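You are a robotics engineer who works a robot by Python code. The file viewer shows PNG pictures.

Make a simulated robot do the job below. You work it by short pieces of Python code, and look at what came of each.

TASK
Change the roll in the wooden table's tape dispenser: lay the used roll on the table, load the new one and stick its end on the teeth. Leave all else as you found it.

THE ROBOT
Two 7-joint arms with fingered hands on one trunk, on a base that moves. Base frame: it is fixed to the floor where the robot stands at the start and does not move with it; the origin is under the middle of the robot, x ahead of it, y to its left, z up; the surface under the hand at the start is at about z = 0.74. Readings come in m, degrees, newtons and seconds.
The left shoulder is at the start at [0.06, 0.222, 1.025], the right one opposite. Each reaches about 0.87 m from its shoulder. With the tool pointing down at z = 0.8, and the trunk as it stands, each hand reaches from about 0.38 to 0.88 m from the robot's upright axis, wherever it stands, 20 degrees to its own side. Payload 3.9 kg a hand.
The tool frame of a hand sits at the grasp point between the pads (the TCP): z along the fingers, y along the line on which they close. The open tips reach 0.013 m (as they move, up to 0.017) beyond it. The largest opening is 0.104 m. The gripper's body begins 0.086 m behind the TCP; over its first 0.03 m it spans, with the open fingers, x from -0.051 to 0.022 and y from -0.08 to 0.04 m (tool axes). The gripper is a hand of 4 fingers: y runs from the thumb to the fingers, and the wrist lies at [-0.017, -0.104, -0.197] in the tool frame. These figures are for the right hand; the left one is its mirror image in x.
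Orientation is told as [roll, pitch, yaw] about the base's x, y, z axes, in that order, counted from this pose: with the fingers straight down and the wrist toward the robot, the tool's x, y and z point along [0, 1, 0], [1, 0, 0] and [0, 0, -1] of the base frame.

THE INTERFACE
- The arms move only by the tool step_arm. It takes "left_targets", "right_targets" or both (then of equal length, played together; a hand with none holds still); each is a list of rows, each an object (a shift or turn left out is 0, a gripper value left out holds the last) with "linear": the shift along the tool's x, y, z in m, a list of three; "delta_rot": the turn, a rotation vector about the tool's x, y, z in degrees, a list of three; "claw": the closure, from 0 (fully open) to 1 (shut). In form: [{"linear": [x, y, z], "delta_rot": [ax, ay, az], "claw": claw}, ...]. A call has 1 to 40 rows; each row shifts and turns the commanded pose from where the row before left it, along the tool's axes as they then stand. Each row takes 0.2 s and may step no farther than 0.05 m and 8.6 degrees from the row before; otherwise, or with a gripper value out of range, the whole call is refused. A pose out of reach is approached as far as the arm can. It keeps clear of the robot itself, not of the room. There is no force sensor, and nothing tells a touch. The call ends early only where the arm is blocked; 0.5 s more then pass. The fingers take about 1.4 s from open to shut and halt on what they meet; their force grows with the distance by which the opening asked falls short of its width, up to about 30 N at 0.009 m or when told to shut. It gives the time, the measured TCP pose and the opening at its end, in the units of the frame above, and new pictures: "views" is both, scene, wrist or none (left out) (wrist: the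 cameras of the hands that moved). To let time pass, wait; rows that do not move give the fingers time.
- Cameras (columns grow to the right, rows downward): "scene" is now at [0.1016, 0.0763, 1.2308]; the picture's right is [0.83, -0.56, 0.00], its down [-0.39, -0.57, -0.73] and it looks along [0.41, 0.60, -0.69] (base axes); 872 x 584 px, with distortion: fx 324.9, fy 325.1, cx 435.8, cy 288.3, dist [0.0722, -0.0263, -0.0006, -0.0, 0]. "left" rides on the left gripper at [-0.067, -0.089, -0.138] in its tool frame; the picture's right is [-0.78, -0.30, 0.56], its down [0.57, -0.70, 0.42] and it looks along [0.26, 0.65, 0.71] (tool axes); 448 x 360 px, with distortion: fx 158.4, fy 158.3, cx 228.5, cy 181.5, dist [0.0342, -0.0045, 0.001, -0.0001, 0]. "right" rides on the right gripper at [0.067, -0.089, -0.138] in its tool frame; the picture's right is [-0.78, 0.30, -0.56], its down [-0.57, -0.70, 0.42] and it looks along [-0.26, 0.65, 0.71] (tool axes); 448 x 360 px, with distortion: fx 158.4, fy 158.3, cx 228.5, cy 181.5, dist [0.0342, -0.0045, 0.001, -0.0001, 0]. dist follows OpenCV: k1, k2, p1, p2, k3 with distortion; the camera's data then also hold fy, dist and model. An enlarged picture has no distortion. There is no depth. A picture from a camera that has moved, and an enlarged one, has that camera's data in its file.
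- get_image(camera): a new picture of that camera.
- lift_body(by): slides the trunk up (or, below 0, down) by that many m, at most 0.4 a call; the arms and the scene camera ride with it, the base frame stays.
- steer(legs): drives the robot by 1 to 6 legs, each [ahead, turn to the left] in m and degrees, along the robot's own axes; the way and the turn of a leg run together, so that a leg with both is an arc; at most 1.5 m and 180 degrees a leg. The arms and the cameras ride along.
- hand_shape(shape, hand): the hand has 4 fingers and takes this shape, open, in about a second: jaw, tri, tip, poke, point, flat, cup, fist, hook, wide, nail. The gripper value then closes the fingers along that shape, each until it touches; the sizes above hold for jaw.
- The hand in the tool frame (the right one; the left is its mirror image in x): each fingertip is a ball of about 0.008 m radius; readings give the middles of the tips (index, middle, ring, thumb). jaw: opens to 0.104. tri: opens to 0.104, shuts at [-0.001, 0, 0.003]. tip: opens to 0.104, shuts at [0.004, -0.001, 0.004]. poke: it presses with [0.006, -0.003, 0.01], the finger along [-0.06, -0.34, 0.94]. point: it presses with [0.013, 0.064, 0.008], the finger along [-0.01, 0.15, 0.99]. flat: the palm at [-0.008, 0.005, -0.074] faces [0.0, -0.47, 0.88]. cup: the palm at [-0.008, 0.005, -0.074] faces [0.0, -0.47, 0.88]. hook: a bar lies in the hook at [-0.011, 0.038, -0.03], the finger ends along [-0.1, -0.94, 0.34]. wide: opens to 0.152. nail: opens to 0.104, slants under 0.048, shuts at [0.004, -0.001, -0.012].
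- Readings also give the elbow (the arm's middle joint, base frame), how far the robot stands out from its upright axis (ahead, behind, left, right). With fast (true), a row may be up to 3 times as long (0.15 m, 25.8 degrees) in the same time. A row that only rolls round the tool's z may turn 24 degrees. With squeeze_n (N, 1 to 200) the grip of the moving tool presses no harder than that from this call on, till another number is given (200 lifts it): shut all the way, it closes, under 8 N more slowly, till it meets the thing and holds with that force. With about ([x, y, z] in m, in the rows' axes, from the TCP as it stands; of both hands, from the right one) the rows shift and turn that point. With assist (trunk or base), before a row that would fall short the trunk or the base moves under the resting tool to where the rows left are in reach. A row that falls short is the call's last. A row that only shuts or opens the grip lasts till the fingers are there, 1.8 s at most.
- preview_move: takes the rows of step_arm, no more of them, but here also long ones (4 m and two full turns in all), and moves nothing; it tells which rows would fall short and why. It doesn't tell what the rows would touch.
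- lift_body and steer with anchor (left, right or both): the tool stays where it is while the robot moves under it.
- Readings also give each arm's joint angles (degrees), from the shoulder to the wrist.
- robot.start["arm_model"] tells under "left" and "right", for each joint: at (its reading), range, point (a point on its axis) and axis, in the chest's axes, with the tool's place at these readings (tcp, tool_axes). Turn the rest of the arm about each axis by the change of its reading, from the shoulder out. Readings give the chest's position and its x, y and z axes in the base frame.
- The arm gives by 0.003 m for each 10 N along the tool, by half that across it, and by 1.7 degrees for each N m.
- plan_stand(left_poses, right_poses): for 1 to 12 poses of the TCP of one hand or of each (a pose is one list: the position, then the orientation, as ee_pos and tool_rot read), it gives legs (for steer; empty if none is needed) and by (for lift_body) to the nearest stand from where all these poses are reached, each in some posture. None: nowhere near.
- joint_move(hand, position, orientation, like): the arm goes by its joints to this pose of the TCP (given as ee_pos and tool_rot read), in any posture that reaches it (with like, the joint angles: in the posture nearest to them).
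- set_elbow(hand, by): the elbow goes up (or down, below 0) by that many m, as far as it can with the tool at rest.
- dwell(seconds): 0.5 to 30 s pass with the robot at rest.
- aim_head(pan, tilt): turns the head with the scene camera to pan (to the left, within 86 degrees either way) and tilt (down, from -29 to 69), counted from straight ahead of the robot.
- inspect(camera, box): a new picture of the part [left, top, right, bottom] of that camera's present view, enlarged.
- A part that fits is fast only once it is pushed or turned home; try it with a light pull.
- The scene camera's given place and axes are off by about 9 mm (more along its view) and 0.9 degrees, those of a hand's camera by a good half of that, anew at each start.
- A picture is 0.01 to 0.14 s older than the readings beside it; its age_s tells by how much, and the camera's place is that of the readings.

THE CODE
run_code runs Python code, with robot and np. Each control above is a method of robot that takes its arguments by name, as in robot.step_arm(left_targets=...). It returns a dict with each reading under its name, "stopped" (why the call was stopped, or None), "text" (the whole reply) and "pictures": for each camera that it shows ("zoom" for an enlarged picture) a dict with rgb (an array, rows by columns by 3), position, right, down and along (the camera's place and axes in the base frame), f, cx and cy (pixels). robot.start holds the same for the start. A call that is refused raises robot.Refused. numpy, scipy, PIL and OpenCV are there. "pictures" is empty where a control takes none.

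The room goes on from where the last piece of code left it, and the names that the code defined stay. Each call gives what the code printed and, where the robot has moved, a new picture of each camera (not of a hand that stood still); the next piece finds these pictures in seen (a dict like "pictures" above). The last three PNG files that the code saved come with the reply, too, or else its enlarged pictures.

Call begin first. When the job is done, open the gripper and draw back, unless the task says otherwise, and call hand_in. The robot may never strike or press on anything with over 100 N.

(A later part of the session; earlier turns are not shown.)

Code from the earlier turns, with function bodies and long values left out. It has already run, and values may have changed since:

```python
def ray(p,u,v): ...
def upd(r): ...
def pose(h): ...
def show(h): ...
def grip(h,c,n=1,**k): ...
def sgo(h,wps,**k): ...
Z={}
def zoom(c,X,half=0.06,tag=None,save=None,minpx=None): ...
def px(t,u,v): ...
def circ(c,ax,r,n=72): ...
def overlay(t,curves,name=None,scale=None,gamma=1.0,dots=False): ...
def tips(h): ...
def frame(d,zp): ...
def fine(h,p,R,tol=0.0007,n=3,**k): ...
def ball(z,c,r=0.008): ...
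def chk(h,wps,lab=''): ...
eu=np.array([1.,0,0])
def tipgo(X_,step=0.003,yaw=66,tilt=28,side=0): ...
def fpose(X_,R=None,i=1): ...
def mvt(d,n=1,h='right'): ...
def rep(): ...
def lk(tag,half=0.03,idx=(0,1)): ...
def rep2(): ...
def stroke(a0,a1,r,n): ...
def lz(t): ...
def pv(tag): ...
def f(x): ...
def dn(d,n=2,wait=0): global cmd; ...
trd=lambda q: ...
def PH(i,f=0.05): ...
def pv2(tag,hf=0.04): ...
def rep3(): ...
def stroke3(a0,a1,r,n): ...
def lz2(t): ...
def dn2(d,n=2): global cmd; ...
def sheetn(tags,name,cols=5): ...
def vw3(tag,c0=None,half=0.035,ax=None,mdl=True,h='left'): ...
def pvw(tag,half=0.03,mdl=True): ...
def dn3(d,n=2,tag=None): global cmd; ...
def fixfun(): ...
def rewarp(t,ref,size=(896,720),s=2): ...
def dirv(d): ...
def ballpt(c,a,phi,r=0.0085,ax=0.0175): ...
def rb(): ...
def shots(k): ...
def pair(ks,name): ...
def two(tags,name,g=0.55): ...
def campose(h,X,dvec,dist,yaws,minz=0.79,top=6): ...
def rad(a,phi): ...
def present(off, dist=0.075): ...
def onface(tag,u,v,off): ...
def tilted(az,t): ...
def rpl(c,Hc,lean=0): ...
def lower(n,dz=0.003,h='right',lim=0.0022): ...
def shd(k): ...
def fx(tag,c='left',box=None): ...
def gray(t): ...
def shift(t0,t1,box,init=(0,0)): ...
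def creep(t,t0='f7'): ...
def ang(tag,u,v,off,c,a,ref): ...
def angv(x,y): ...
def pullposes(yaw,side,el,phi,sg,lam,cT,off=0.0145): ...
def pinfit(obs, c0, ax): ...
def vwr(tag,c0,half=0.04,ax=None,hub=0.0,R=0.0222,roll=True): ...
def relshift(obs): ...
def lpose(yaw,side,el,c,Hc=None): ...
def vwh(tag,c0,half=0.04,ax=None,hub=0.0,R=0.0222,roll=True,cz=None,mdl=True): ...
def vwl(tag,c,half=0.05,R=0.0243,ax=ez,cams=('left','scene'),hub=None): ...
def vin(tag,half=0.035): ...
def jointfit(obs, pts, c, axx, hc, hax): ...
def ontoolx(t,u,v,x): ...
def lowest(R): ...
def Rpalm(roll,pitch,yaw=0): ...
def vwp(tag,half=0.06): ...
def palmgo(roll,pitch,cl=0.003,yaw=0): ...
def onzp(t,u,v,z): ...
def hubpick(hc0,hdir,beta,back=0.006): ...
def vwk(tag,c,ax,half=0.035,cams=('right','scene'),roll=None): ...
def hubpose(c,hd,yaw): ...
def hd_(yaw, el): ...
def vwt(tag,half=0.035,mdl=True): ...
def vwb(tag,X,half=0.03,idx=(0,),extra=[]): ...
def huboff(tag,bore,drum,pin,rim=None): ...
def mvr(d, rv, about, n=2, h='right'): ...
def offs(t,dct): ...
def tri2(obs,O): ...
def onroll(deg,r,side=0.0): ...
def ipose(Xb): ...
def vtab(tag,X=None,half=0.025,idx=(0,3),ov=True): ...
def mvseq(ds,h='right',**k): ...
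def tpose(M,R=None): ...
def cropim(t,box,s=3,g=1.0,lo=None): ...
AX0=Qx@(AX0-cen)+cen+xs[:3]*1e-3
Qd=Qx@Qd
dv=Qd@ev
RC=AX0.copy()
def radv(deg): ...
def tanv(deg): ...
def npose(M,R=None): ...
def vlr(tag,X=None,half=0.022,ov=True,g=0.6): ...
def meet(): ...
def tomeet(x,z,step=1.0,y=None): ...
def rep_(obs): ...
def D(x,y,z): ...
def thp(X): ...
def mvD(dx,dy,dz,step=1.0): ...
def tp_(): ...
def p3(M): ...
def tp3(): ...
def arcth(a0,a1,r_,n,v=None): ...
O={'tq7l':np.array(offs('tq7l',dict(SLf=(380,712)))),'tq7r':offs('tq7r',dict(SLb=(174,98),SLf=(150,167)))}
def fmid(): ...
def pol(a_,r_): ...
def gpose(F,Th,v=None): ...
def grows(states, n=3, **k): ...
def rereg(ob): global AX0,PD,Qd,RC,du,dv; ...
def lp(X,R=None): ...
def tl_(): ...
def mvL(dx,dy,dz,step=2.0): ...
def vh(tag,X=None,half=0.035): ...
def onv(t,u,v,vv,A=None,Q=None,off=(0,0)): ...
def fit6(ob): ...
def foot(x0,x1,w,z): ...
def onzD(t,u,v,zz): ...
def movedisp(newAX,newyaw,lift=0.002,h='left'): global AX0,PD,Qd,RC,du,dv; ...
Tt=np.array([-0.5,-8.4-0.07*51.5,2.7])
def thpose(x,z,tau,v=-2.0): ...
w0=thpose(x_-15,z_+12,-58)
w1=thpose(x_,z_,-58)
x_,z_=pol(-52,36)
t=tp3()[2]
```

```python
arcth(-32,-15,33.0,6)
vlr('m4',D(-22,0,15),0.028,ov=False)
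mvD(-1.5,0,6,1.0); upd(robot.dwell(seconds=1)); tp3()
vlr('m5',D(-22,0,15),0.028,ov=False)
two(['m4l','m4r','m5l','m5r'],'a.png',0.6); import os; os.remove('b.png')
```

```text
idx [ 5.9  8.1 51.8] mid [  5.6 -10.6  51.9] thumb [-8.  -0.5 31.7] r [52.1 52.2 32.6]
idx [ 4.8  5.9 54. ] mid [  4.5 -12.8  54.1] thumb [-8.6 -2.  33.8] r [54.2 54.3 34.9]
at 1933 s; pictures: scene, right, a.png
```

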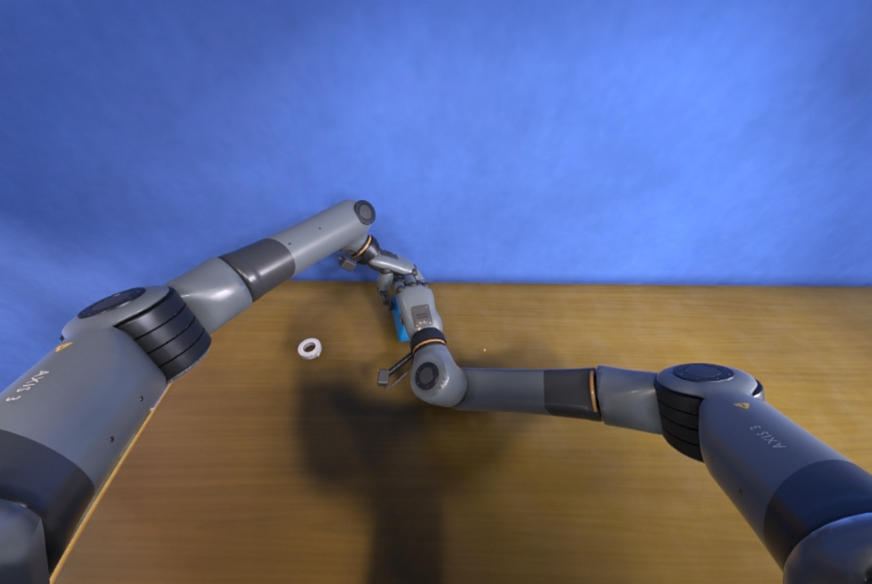

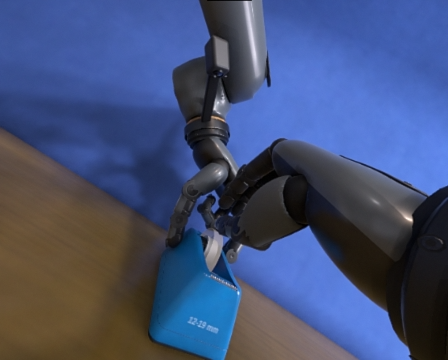

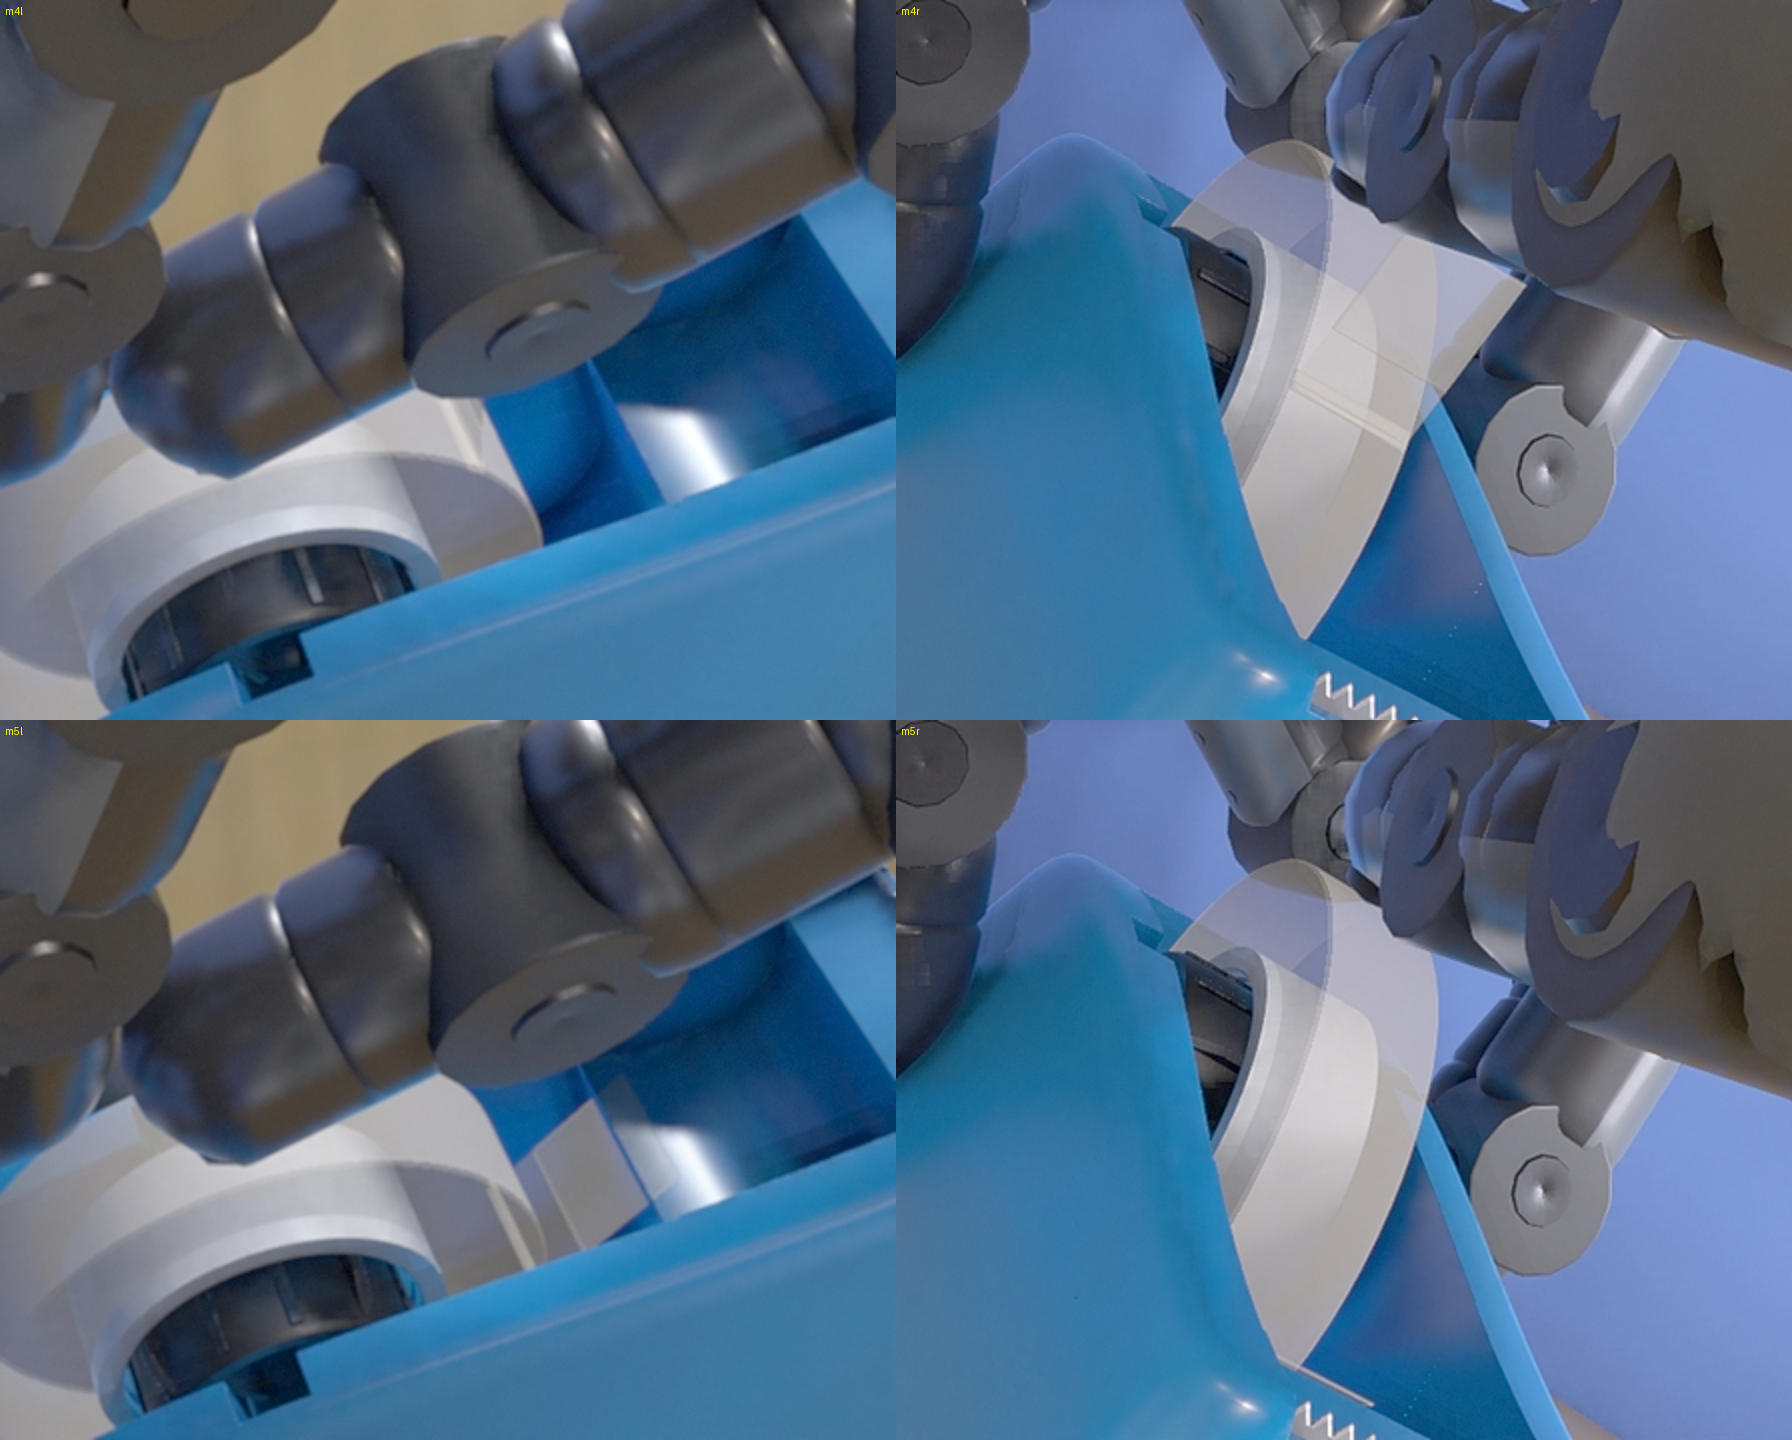

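```python
mvD(-14,0,10,2.0)
pp,Rp_,c_,tau=gpose((-48,56),(-71,41)); print(c_,tau)
chk('right',[(pp,Rp_)])
sgo('right',[(pp,Rp_)],step=0.008,rstep=4,claw=c_); tp3()
grip('left',0.45); upd(robot.dwell(seconds=0.5))
mvL(0,0,48,4.0); tl_()
vlr('m6',D(-15,0,15),0.045,ov=False)
```

```text
0.889816726581808 -36.446114023340044
 right [ 51.  39. -87. 107. -25. -66. 103.] err 0.0 elb [ 0.45 -0.27  0.99] maxflex 107.0 min|q6| 65.0
right pos [0.7042 0.1323 0.828 ] rpy [ -0.3 -36.7  14.8] gap 0.0121 q [50.5, 39.0, -86.4, 106.9, -25.9, -66.0, 102.1] elbow [ 0.4458 -0.2702  0.985 ] t 1937.3
idx [-47.4   7.   58. ] mid [-48.1 -12.1  57.8] thumb [-70.6  -1.1  40.6] r [74.9 75.2 81.5]
L idx [  9.1 -38.9  41.3] thumb [14.3 35.9 39. ]
at 1942 s; pictures: scene, right, left, a.png, b.png
```

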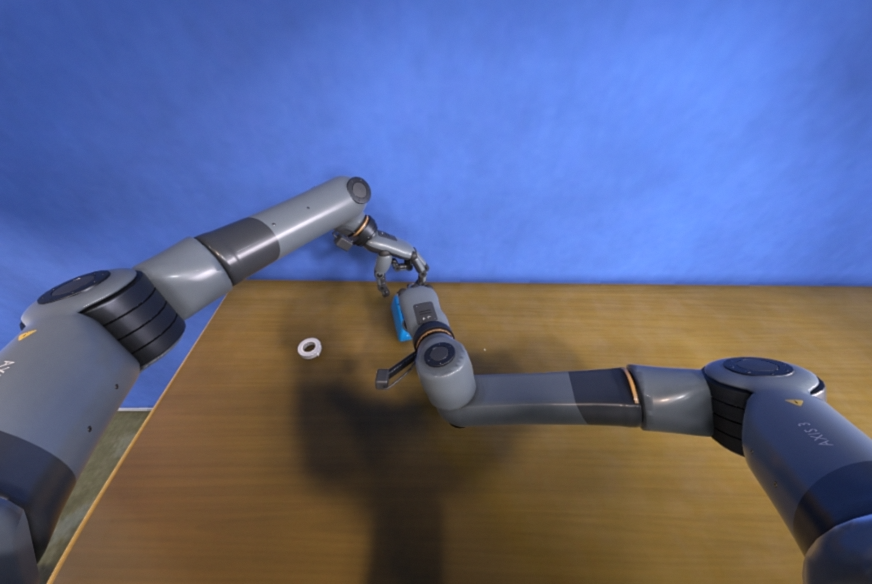

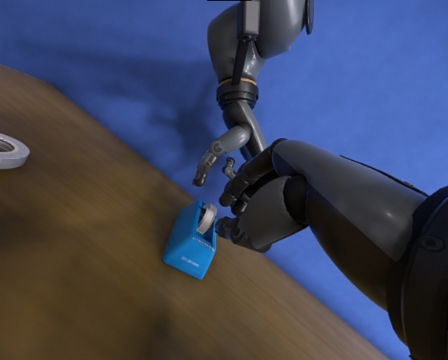

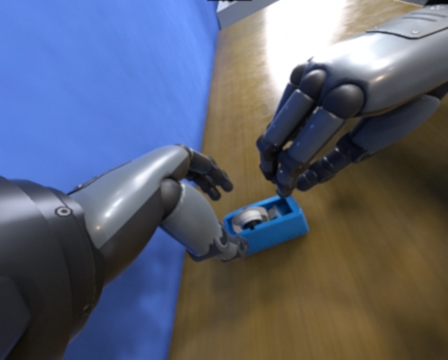

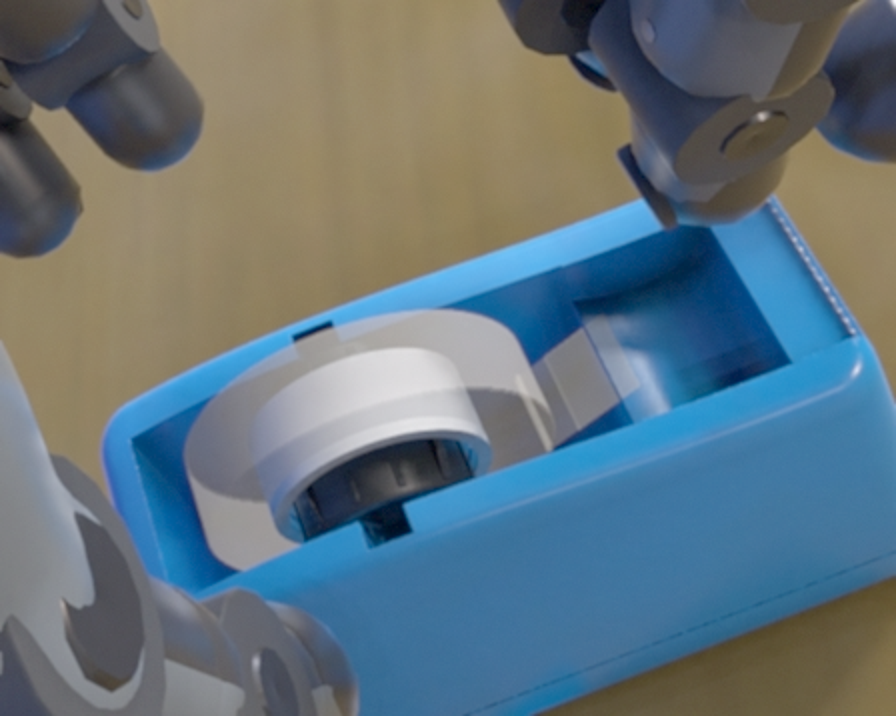

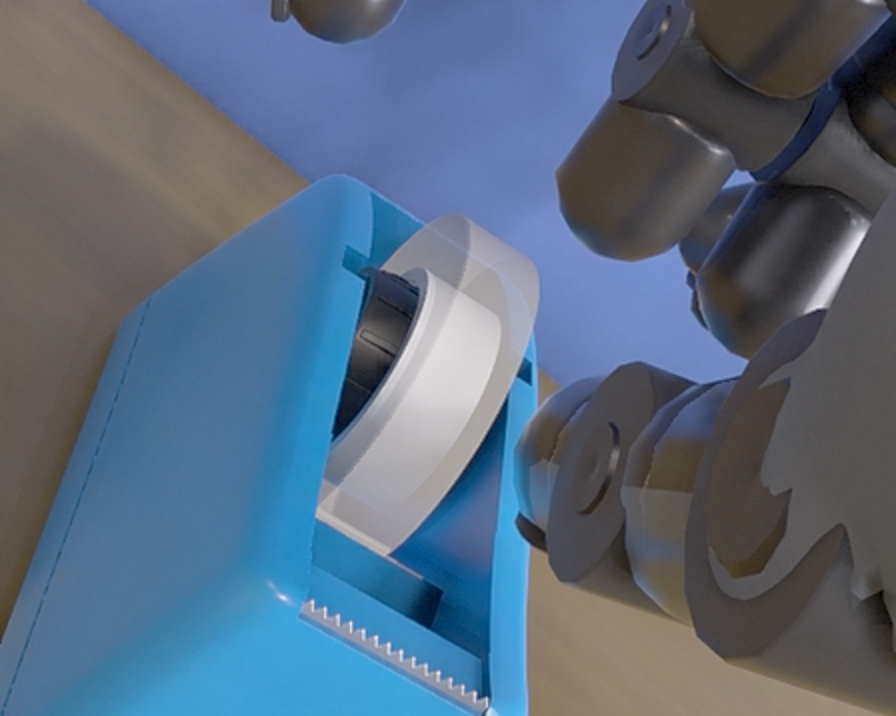

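```python
t=tl_()[3]; p,R=pose('left'); d=np.array([-6,-1,40])-t
chk('left',[(p+Qd@d*1e-3,R),(p+Qd@(d+[25,0,-12])*1e-3,R)])
mvL(*d,4.0); t=tl_()
def vw(tag,X=None,half=0.04,g=0.6):
    X=D(-12,0,20) if X is None else X
    zoom('left',X,half,tag+'l',minpx=11); zoom('right',X,half,tag+'r',minpx=11); two([tag+'l',tag+'r'],'a.png',g)
vw('m7')
```

```text
L idx [  9.1 -38.9  41.3] thumb [14.3 35.9 39. ]
 left [ 68.  29. -59.  53. 108. -67. -42.] err 0.0 elb [0.5  0.36 1.06] maxflex 67.0 min|q6| 64.0
L idx [-10.8 -74.9  42.6] thumb [-5.6 -0.2 40.3]
at 1945 s; pictures: scene, left, a.png
```

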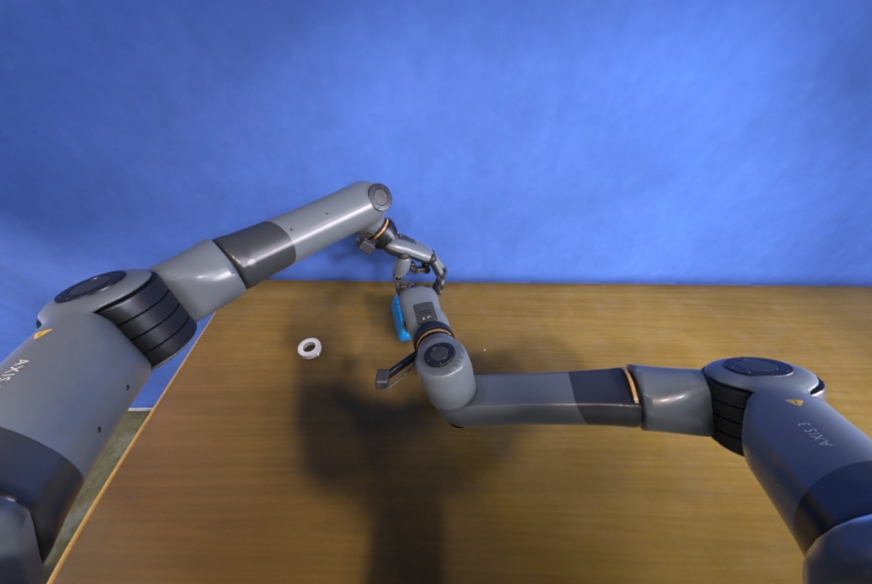

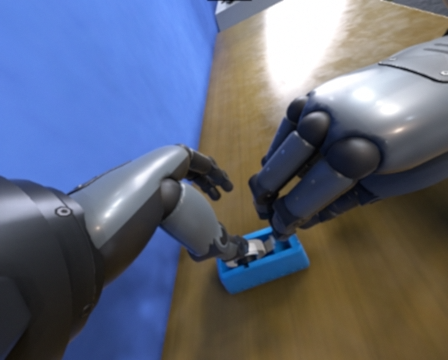

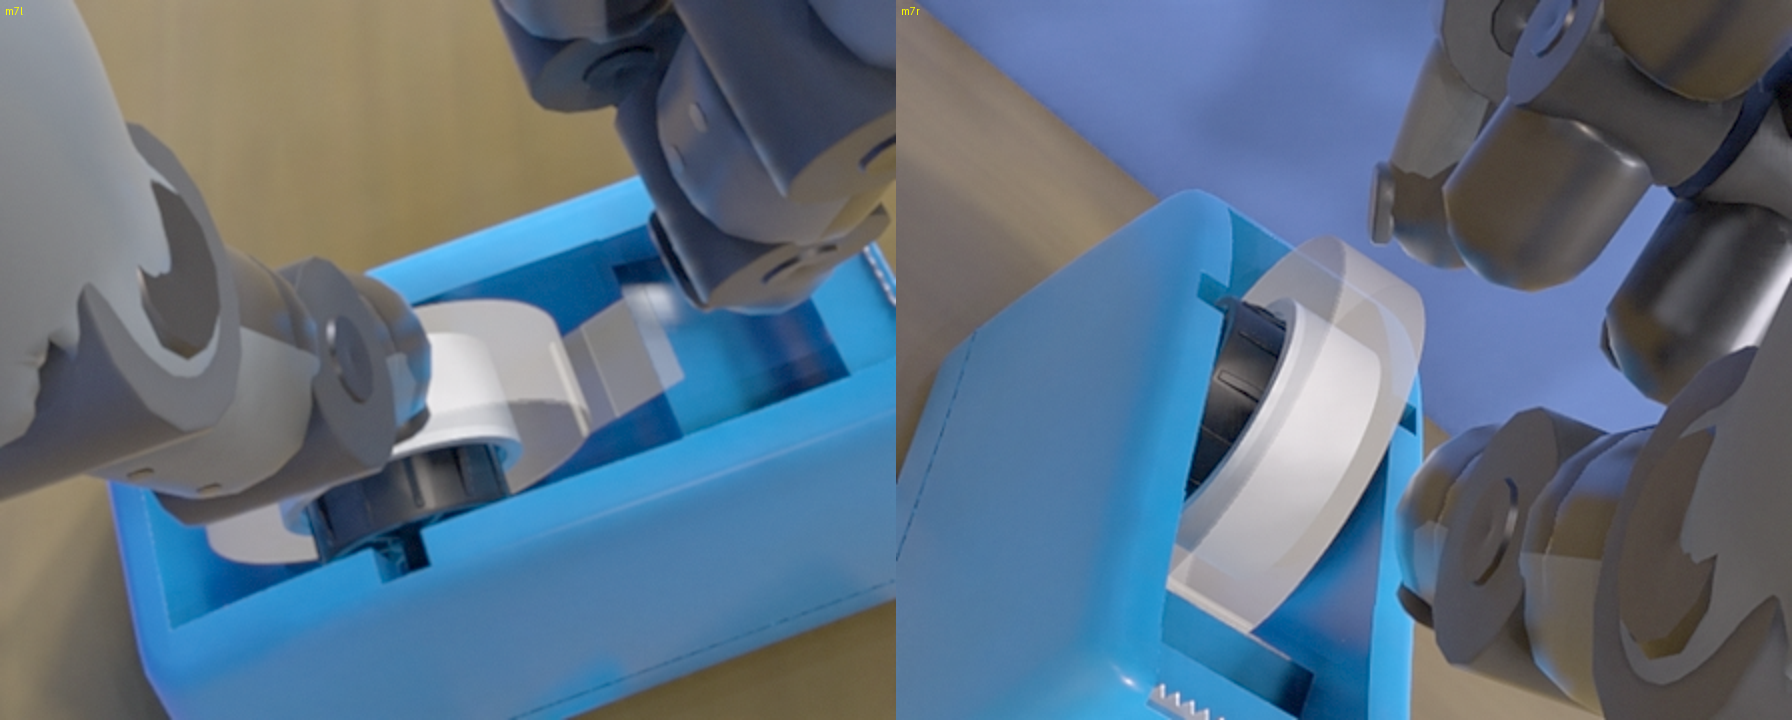

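```python
def onx(t,u,v,xx,off=(0,0)):
    z,uu,w=px(t,u,v); o,d=ray(z,uu-off[0],w-off[1]); n=Qd@eu; s=((AX0+n*xx*1e-3-o)@n)/(d@n); return Q_(o+s*d)
def Q_(X): return (np.array(X)-AX0)@Qd*1e3
O['m7r']=offs('m7r',{'A':(333,208),'SLb':(305,272),'SLf':(302,296),'TL':(264,686)})
O['m7l']=offs('m7l',{'A':(172,628),'SLb':(383,583),'SLf':(429,567),'FL':(850,376)})
print(onx('m7r',545,212,-5.6,O['m7r']).round(1))
tl=np.array(tips('left'))
for t_,nm in (('m7l','a.png'),('m7r','b.png')):
    z=Z[t_]; overlay(z,[(ball(z,tl[3]),(255,0,255))]+[(circ(RC+s*dv,dv,0.0243),(255,0,0)) for s in (-0.008,0.004)],nm,gamma=0.6)
```

```text
m7r [[-1.9, -4.0], [-1.5, -2.7], [-0.1, -3.1], [2.1, -0.7]]
m7l [[-1.9, 6.1], [-2.1, 4.1], [-3.5, 4.2], [-5.5, 2.3]]
[-5.6  0.7 37.8]
at 1945 s; pictures: a.png, b.png
```

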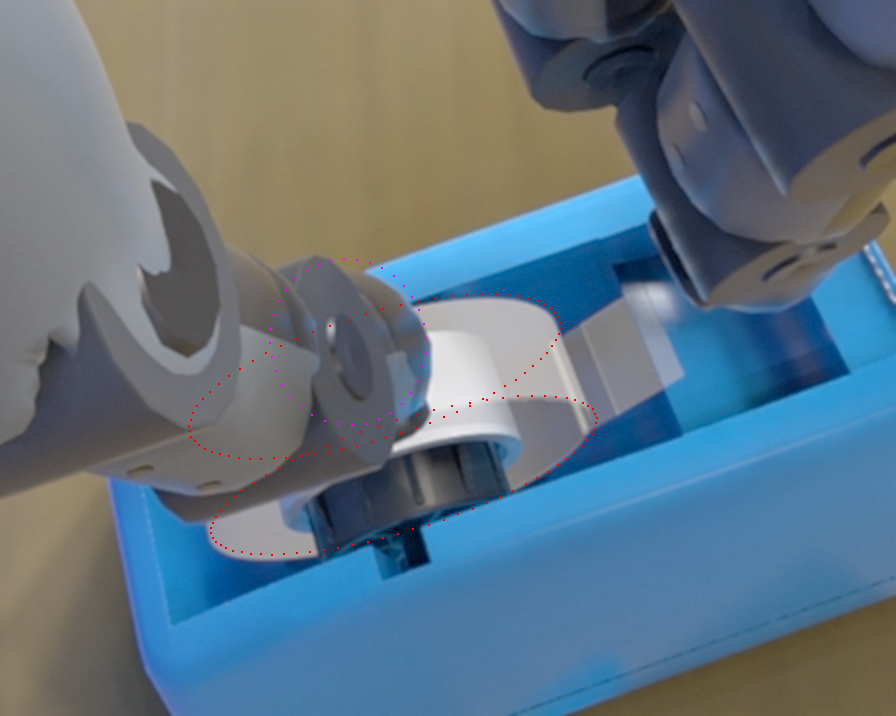

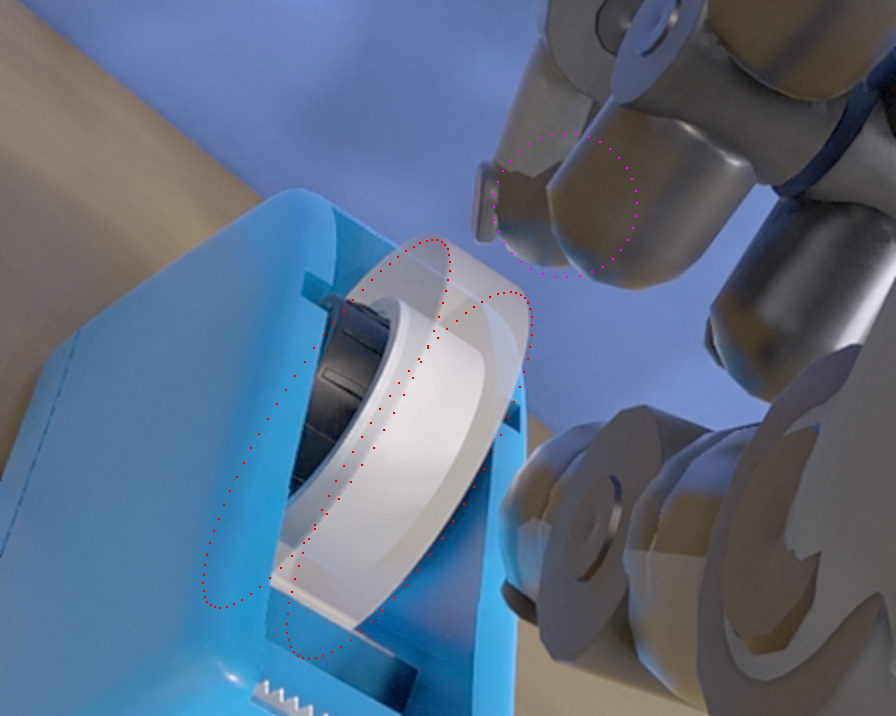

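```python
def arcL(a0,a1,r_,n,v=None):
    t=Q_(tips('left')[3])
    P_=[t]+[np.array([r_*np.sin(np.radians(a_)),t[1] if v is None else v,r_*np.cos(np.radians(a_))]) for a_ in np.linspace(a0,a1,n)]
    ds=[]
    for d in np.diff(P_,axis=0):
        k=max(1,int(np.ceil(np.linalg.norm(d)/1.3))); ds+=[Qd@d*1e-3/k]*k
    mvseq(ds,h='left'); t=tl_()[3]; print('r',np.hypot(t[0],t[2]).round(1),'a',np.degrees(np.arctan2(t[0],t[2])).round(1))
mvL(0,-2.3,-3,1.5)
arcL(-10,15,32.0,10,v=-2.3)
vw('m8')
```

```text
L idx [  3.9 -77.3  33.3] thumb [ 8.7 -3.3 31.9]
r 33.0 a 15.4
at 1950 s; pictures: scene, left, a.png
```

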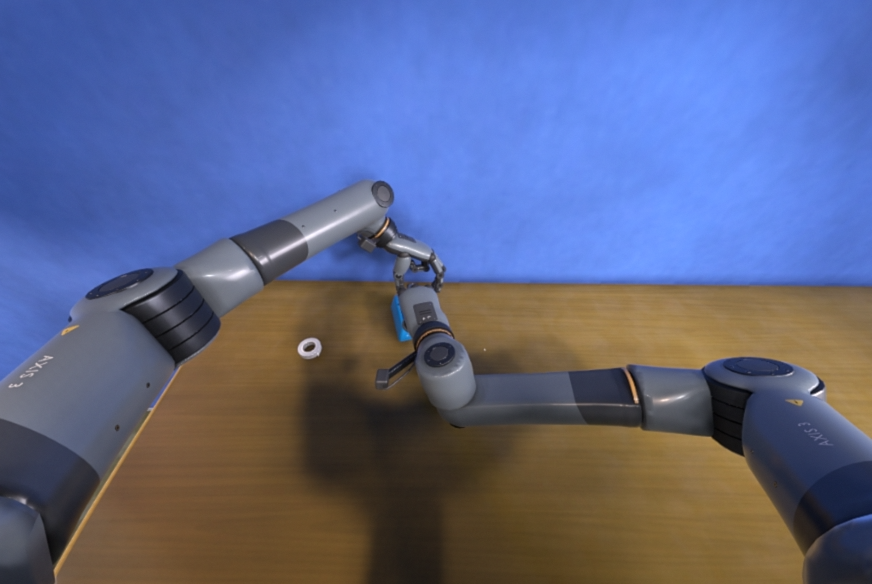

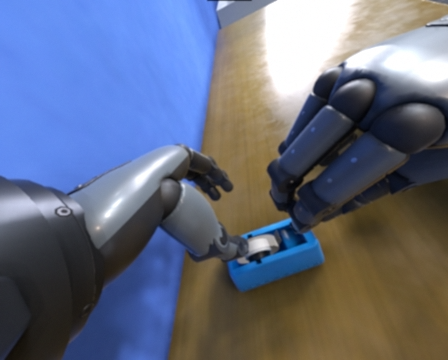

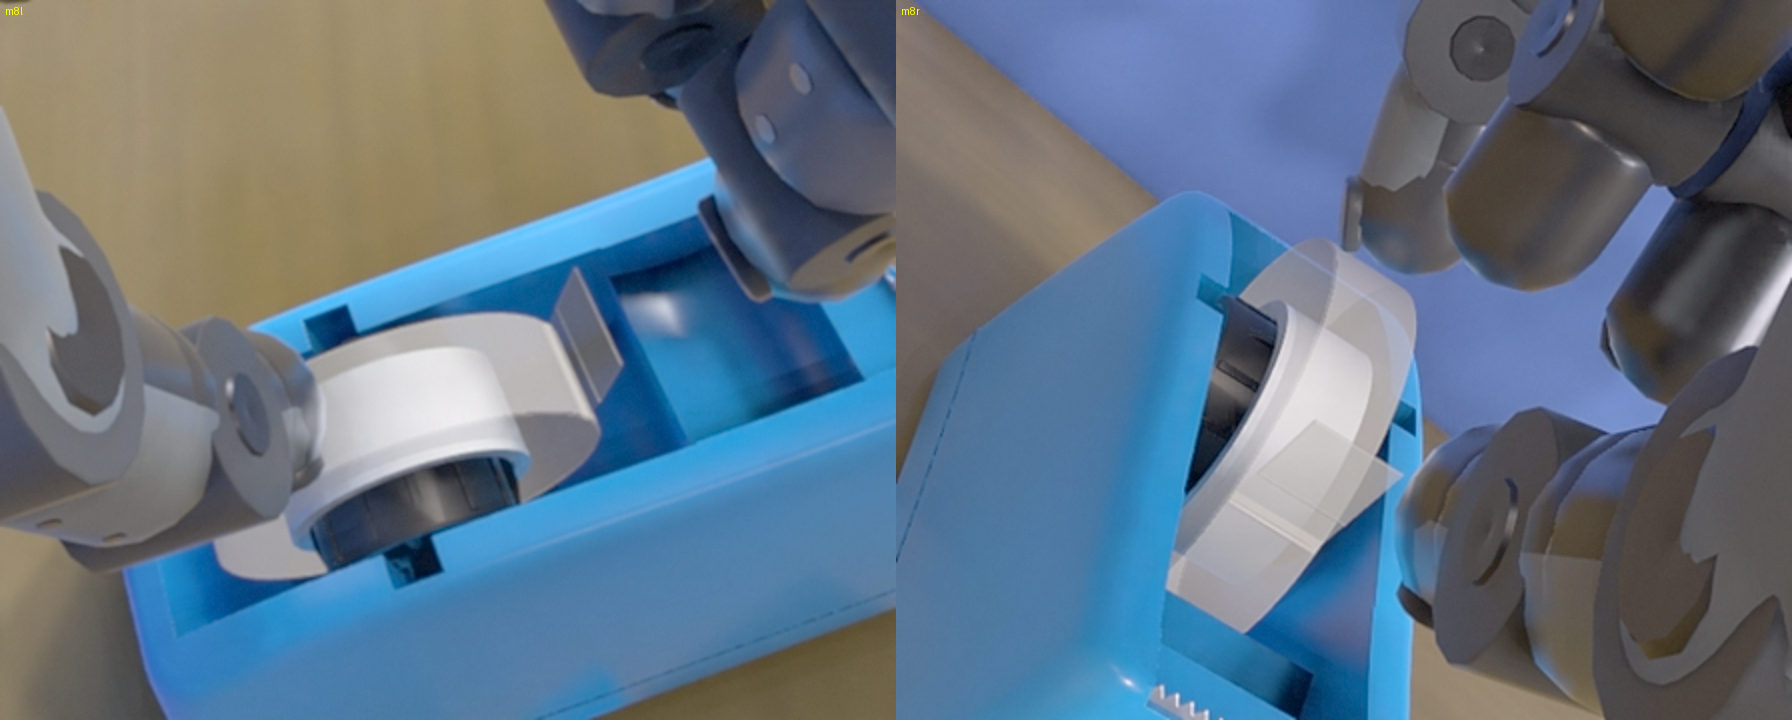

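```python
arcL(16,28,32.9,6)
vw('m9',D(-20,0,20),0.032)
```

```text
L idx [ 10.7 -76.3  29.5] thumb [16.9 -2.4 28.1]
r 32.8 a 31.0
at 1953 s; pictures: scene, left, a.png
```

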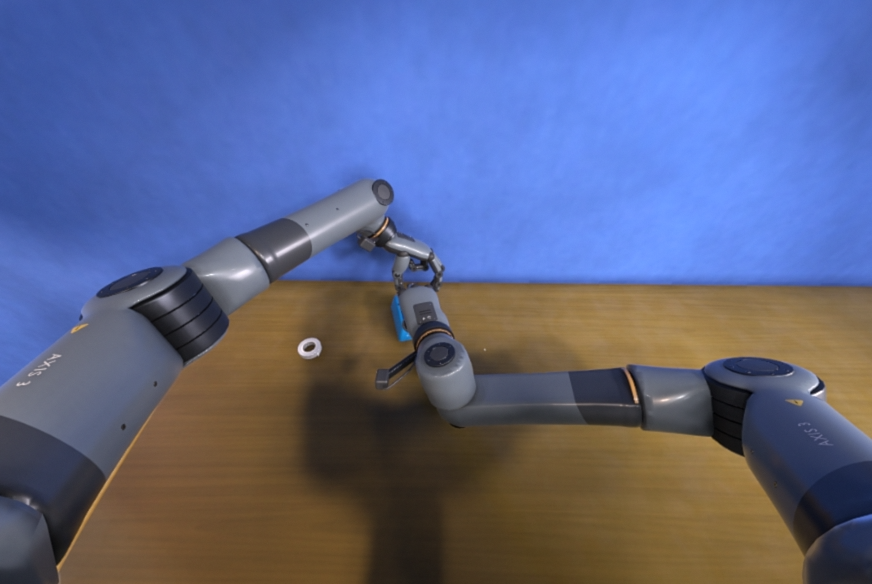

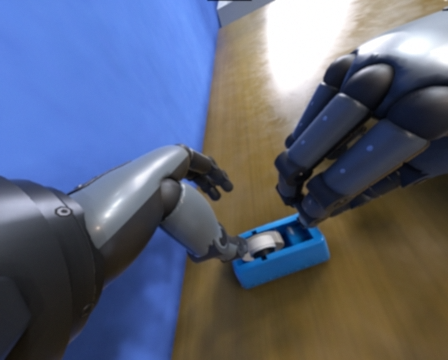

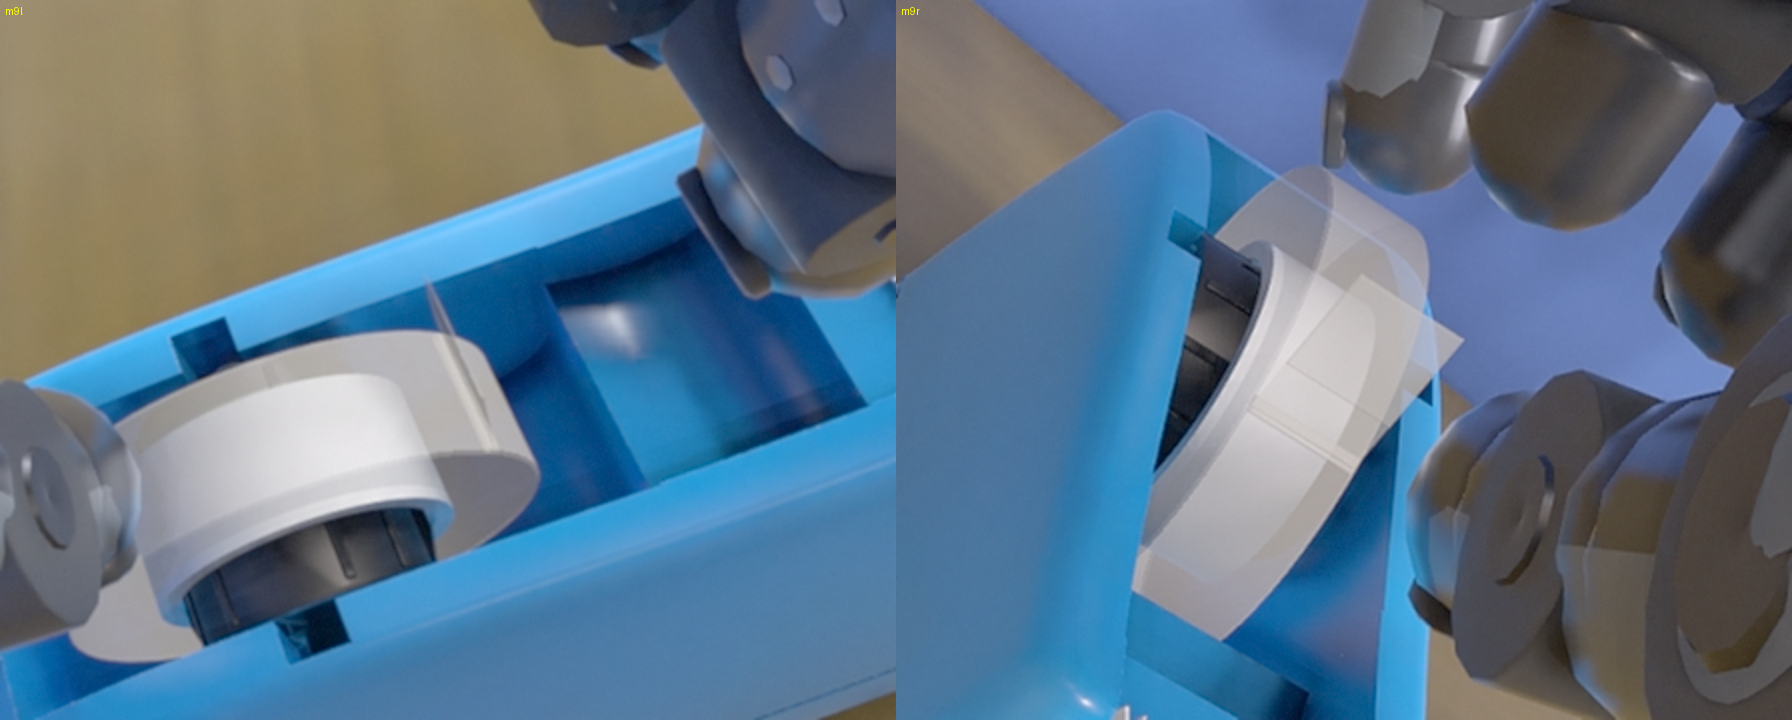

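```python
O['m9r']=offs('m9r',{'A':(311,134),'SLb':(277,211),'SLf':(273,239)})
O['m9l']=offs('m9l',{'SLb':(290,662),'SLf':(351,642),'FL':(867,406),'SRb':(170,337),'SRf':(226,318)})
o=rep_({'tipR':[('m9l',428,282),('m9r',568,340)],'tipL':[('m9l',484,410),('m9r',465,274)],'ridgeL':[('m9l',494,449),('m9r',356,402)],'ridgeR':[('m9l',440,335),('m9r',458,468)]})
```

```text
m9r [[-2.2, -4.3], [-1.9, -2.8], [-0.4, -3.7]]
m9l [[-3.3, 5.2], [-3.4, 5.5], [-9.2, 4.1], [-5.6, 6.0], [-4.2, 5.1]]
tipR [-21.9  -6.   28.2] r 35.7 ang -37.9 [0.4 0.4]
tipL [-21.7   5.4  28. ] r 35.4 ang -37.8 [0.7 0.7]
ridgeL [-21.6   4.9  12.3] r 24.9 ang -60.4 [0. 0.]
ridgeR [-21.5  -6.5  12. ] r 24.7 ang -60.8 [0.1 0.1]
at 1953 s; pictures: none, as the robot has not moved
```

```python
VR=-0.7
s0=((-12,50),(-35.5,39))
pp,Rp_,c_,tau=gpose(*s0); print(c_,tau)
chk('right',[(pp,Rp_)])
sgo('right',[(pp,Rp_)],step=0.005,rstep=3,claw=c_); fine('right',pp,Rp_); tp3(); tl_()
vw('m10',D(-20,0,28),0.036)
```

```text
0.90435517797444 -28.612213896061775
 right [ 55.  36. -84. 102. -11. -62.  96.] err 0.0 elb [ 0.46 -0.25  1.  ] maxflex 105.0 min|q6| 62.0
right pos [0.7376 0.1425 0.824 ] rpy [  0.  -28.3  14.7] gap 0.011 q [55.2, 36.2, -83.9, 102.0, -10.7, -62.1, 95.7] elbow [ 0.463  -0.249   0.9974] t 1955.2
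right pos [0.7398 0.1431 0.8236] rpy [  0.1 -28.7  14.8] gap 0.011 q [55.0, 36.1, -83.8, 101.4, -11.4, -61.4, 96.0] elbow [ 0.4612 -0.2463  0.996 ] t 1957.0
idx [-10.3   8.5  50.5] mid [-10.3 -10.6  51.6] thumb [-34.9   0.8  38.6] r [51.5 52.6 52. ]
L idx [ 11.3 -76.   31.2] thumb [16.3 -2.6 29.1]
at 1957 s; pictures: scene, right, a.png
```

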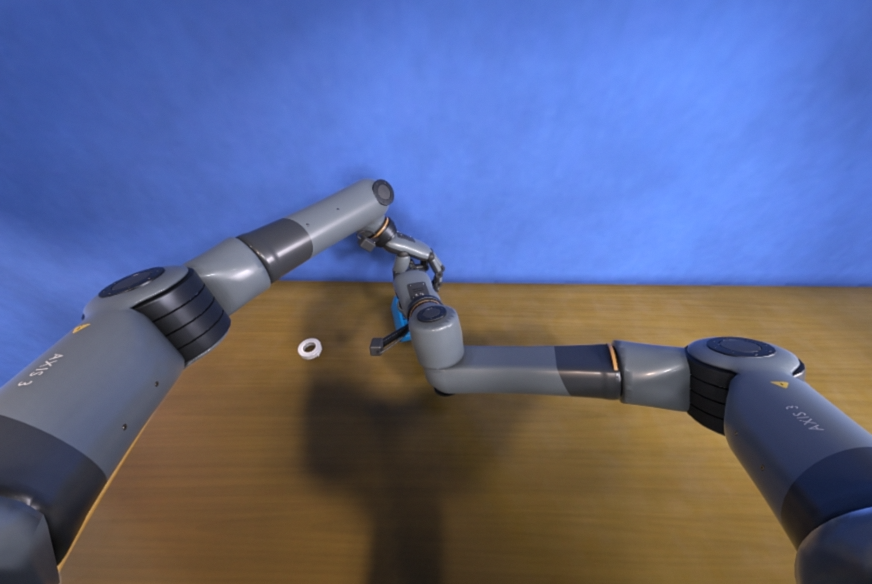

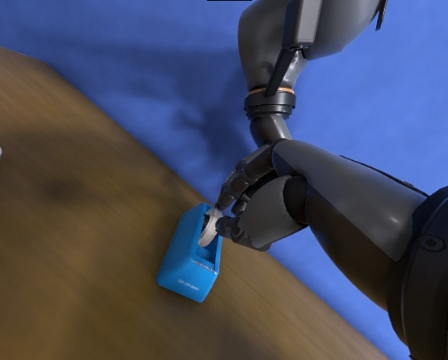

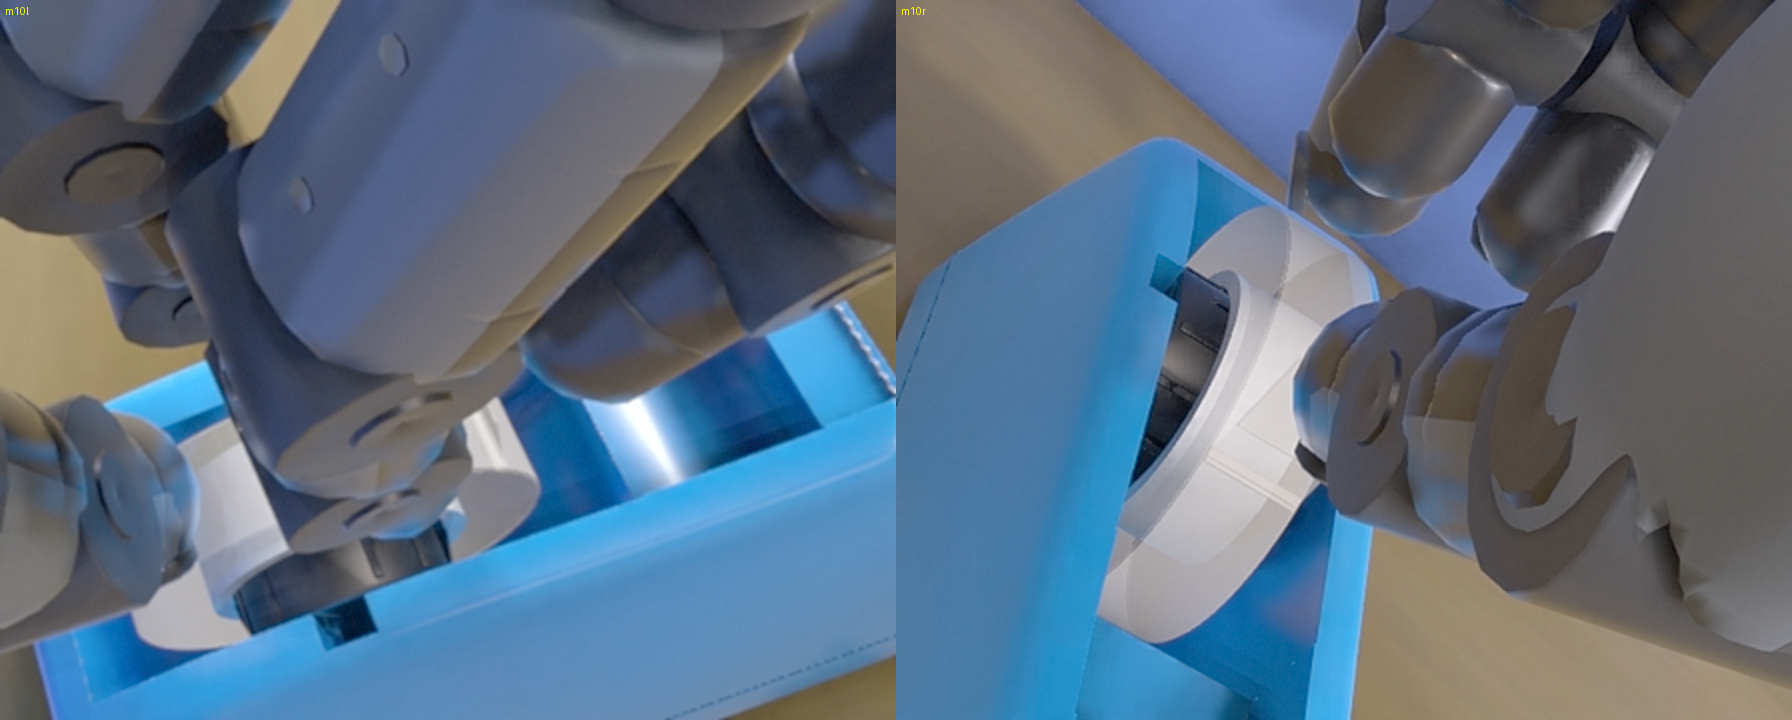

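```python
mvD(0,-0.7,-19,1.5); tp3()
vw('m11',D(-22,0,22),0.03)
```

```text
idx [-10.9   7.1  30.8] mid [-10.8 -12.   31.8] thumb [-35.5  -0.6  18.9] r [32.6 33.6 40.2]
at 1960 s; pictures: scene, right, a.png
```

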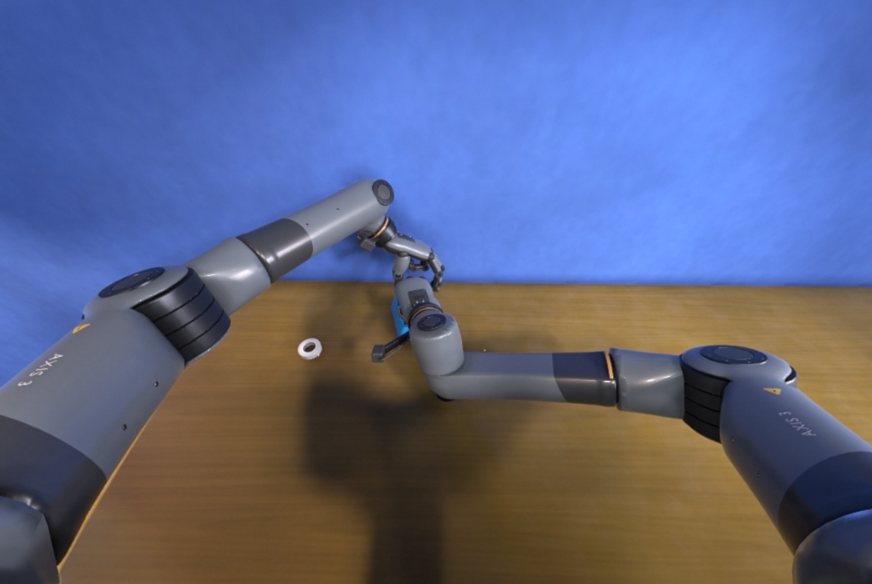

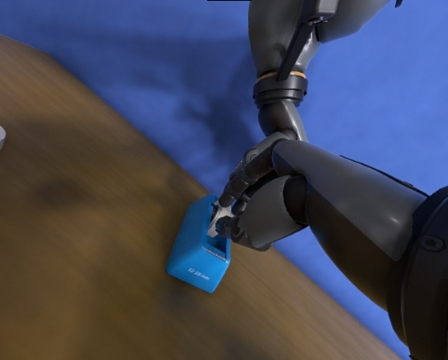

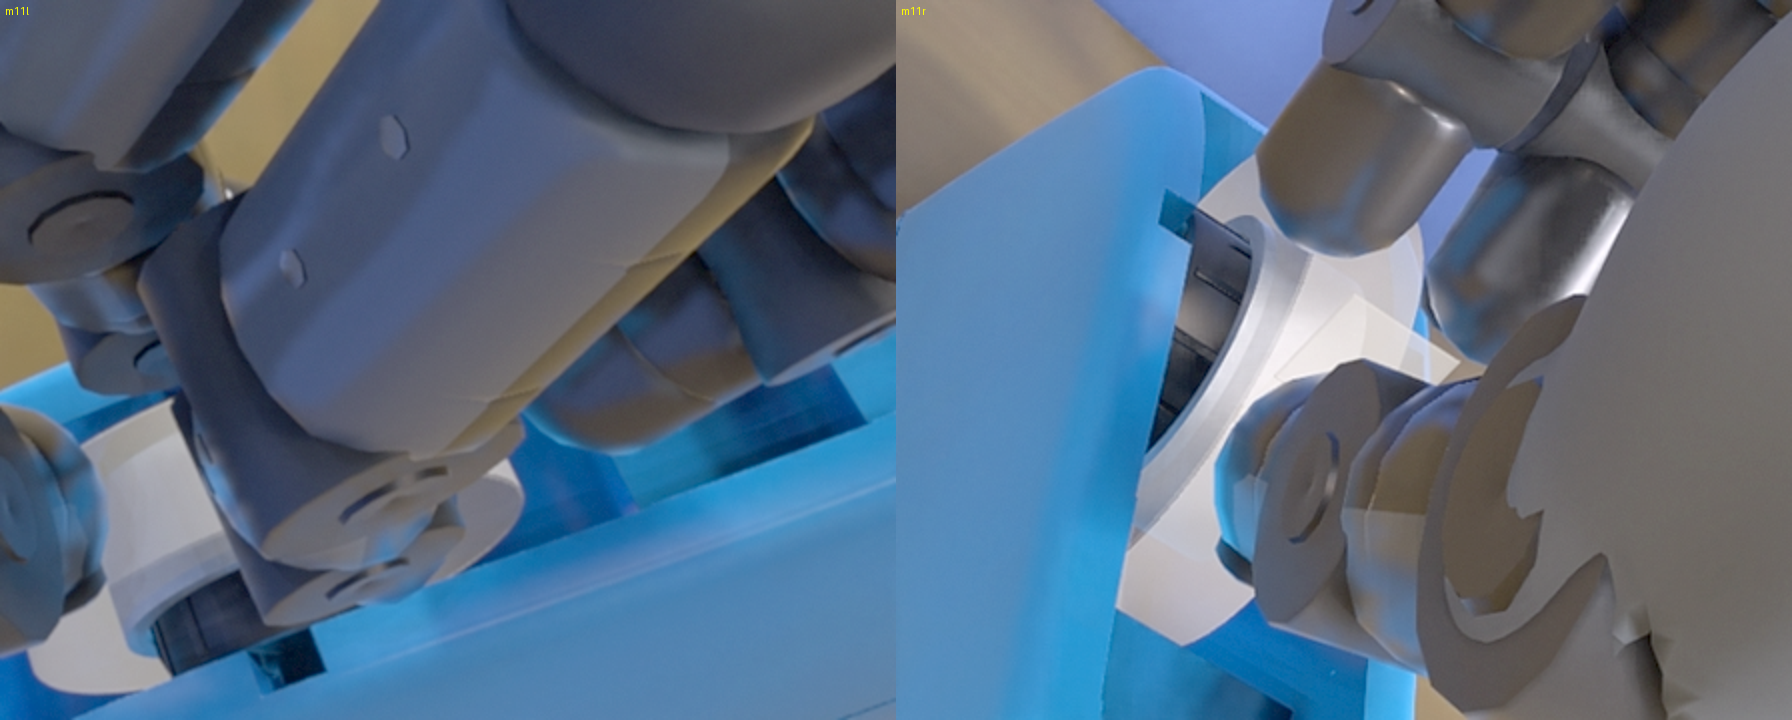

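```python
mvD(0,0.8,0,1.0)
st=[((-12,31),(-35.5,20)),((-17.3,27.3),(-34.5,19.0))]
rows=grows(st,n=6); print([round(r_['claw'],3) for r_ in rows],gpose(*st[1])[3])
upd(robot.step_arm(right_targets=rows)); upd(robot.dwell(seconds=0.5)); tp3(); show('right')
vw('m12',D(-22,0,22),0.024)
```

```text
[0.915, 0.926, 0.937, 0.948, 0.959, 0.97] -30.549000468750585
idx [-19.3   8.1  25.3] mid [-18.5  -9.7  25.8] thumb [-31.6   1.8  19.4] r [31.8 31.7 37.1]
right pos [0.7358 0.1426 0.7998] rpy [  0.2 -30.9  14.8] gap 0.0029 q [52.0, 34.9, -84.7, 98.3, -17.9, -59.7, 99.2] elbow [ 0.4512 -0.2452  0.9856] t 1963.2
at 1963 s; pictures: scene, right, a.png
```

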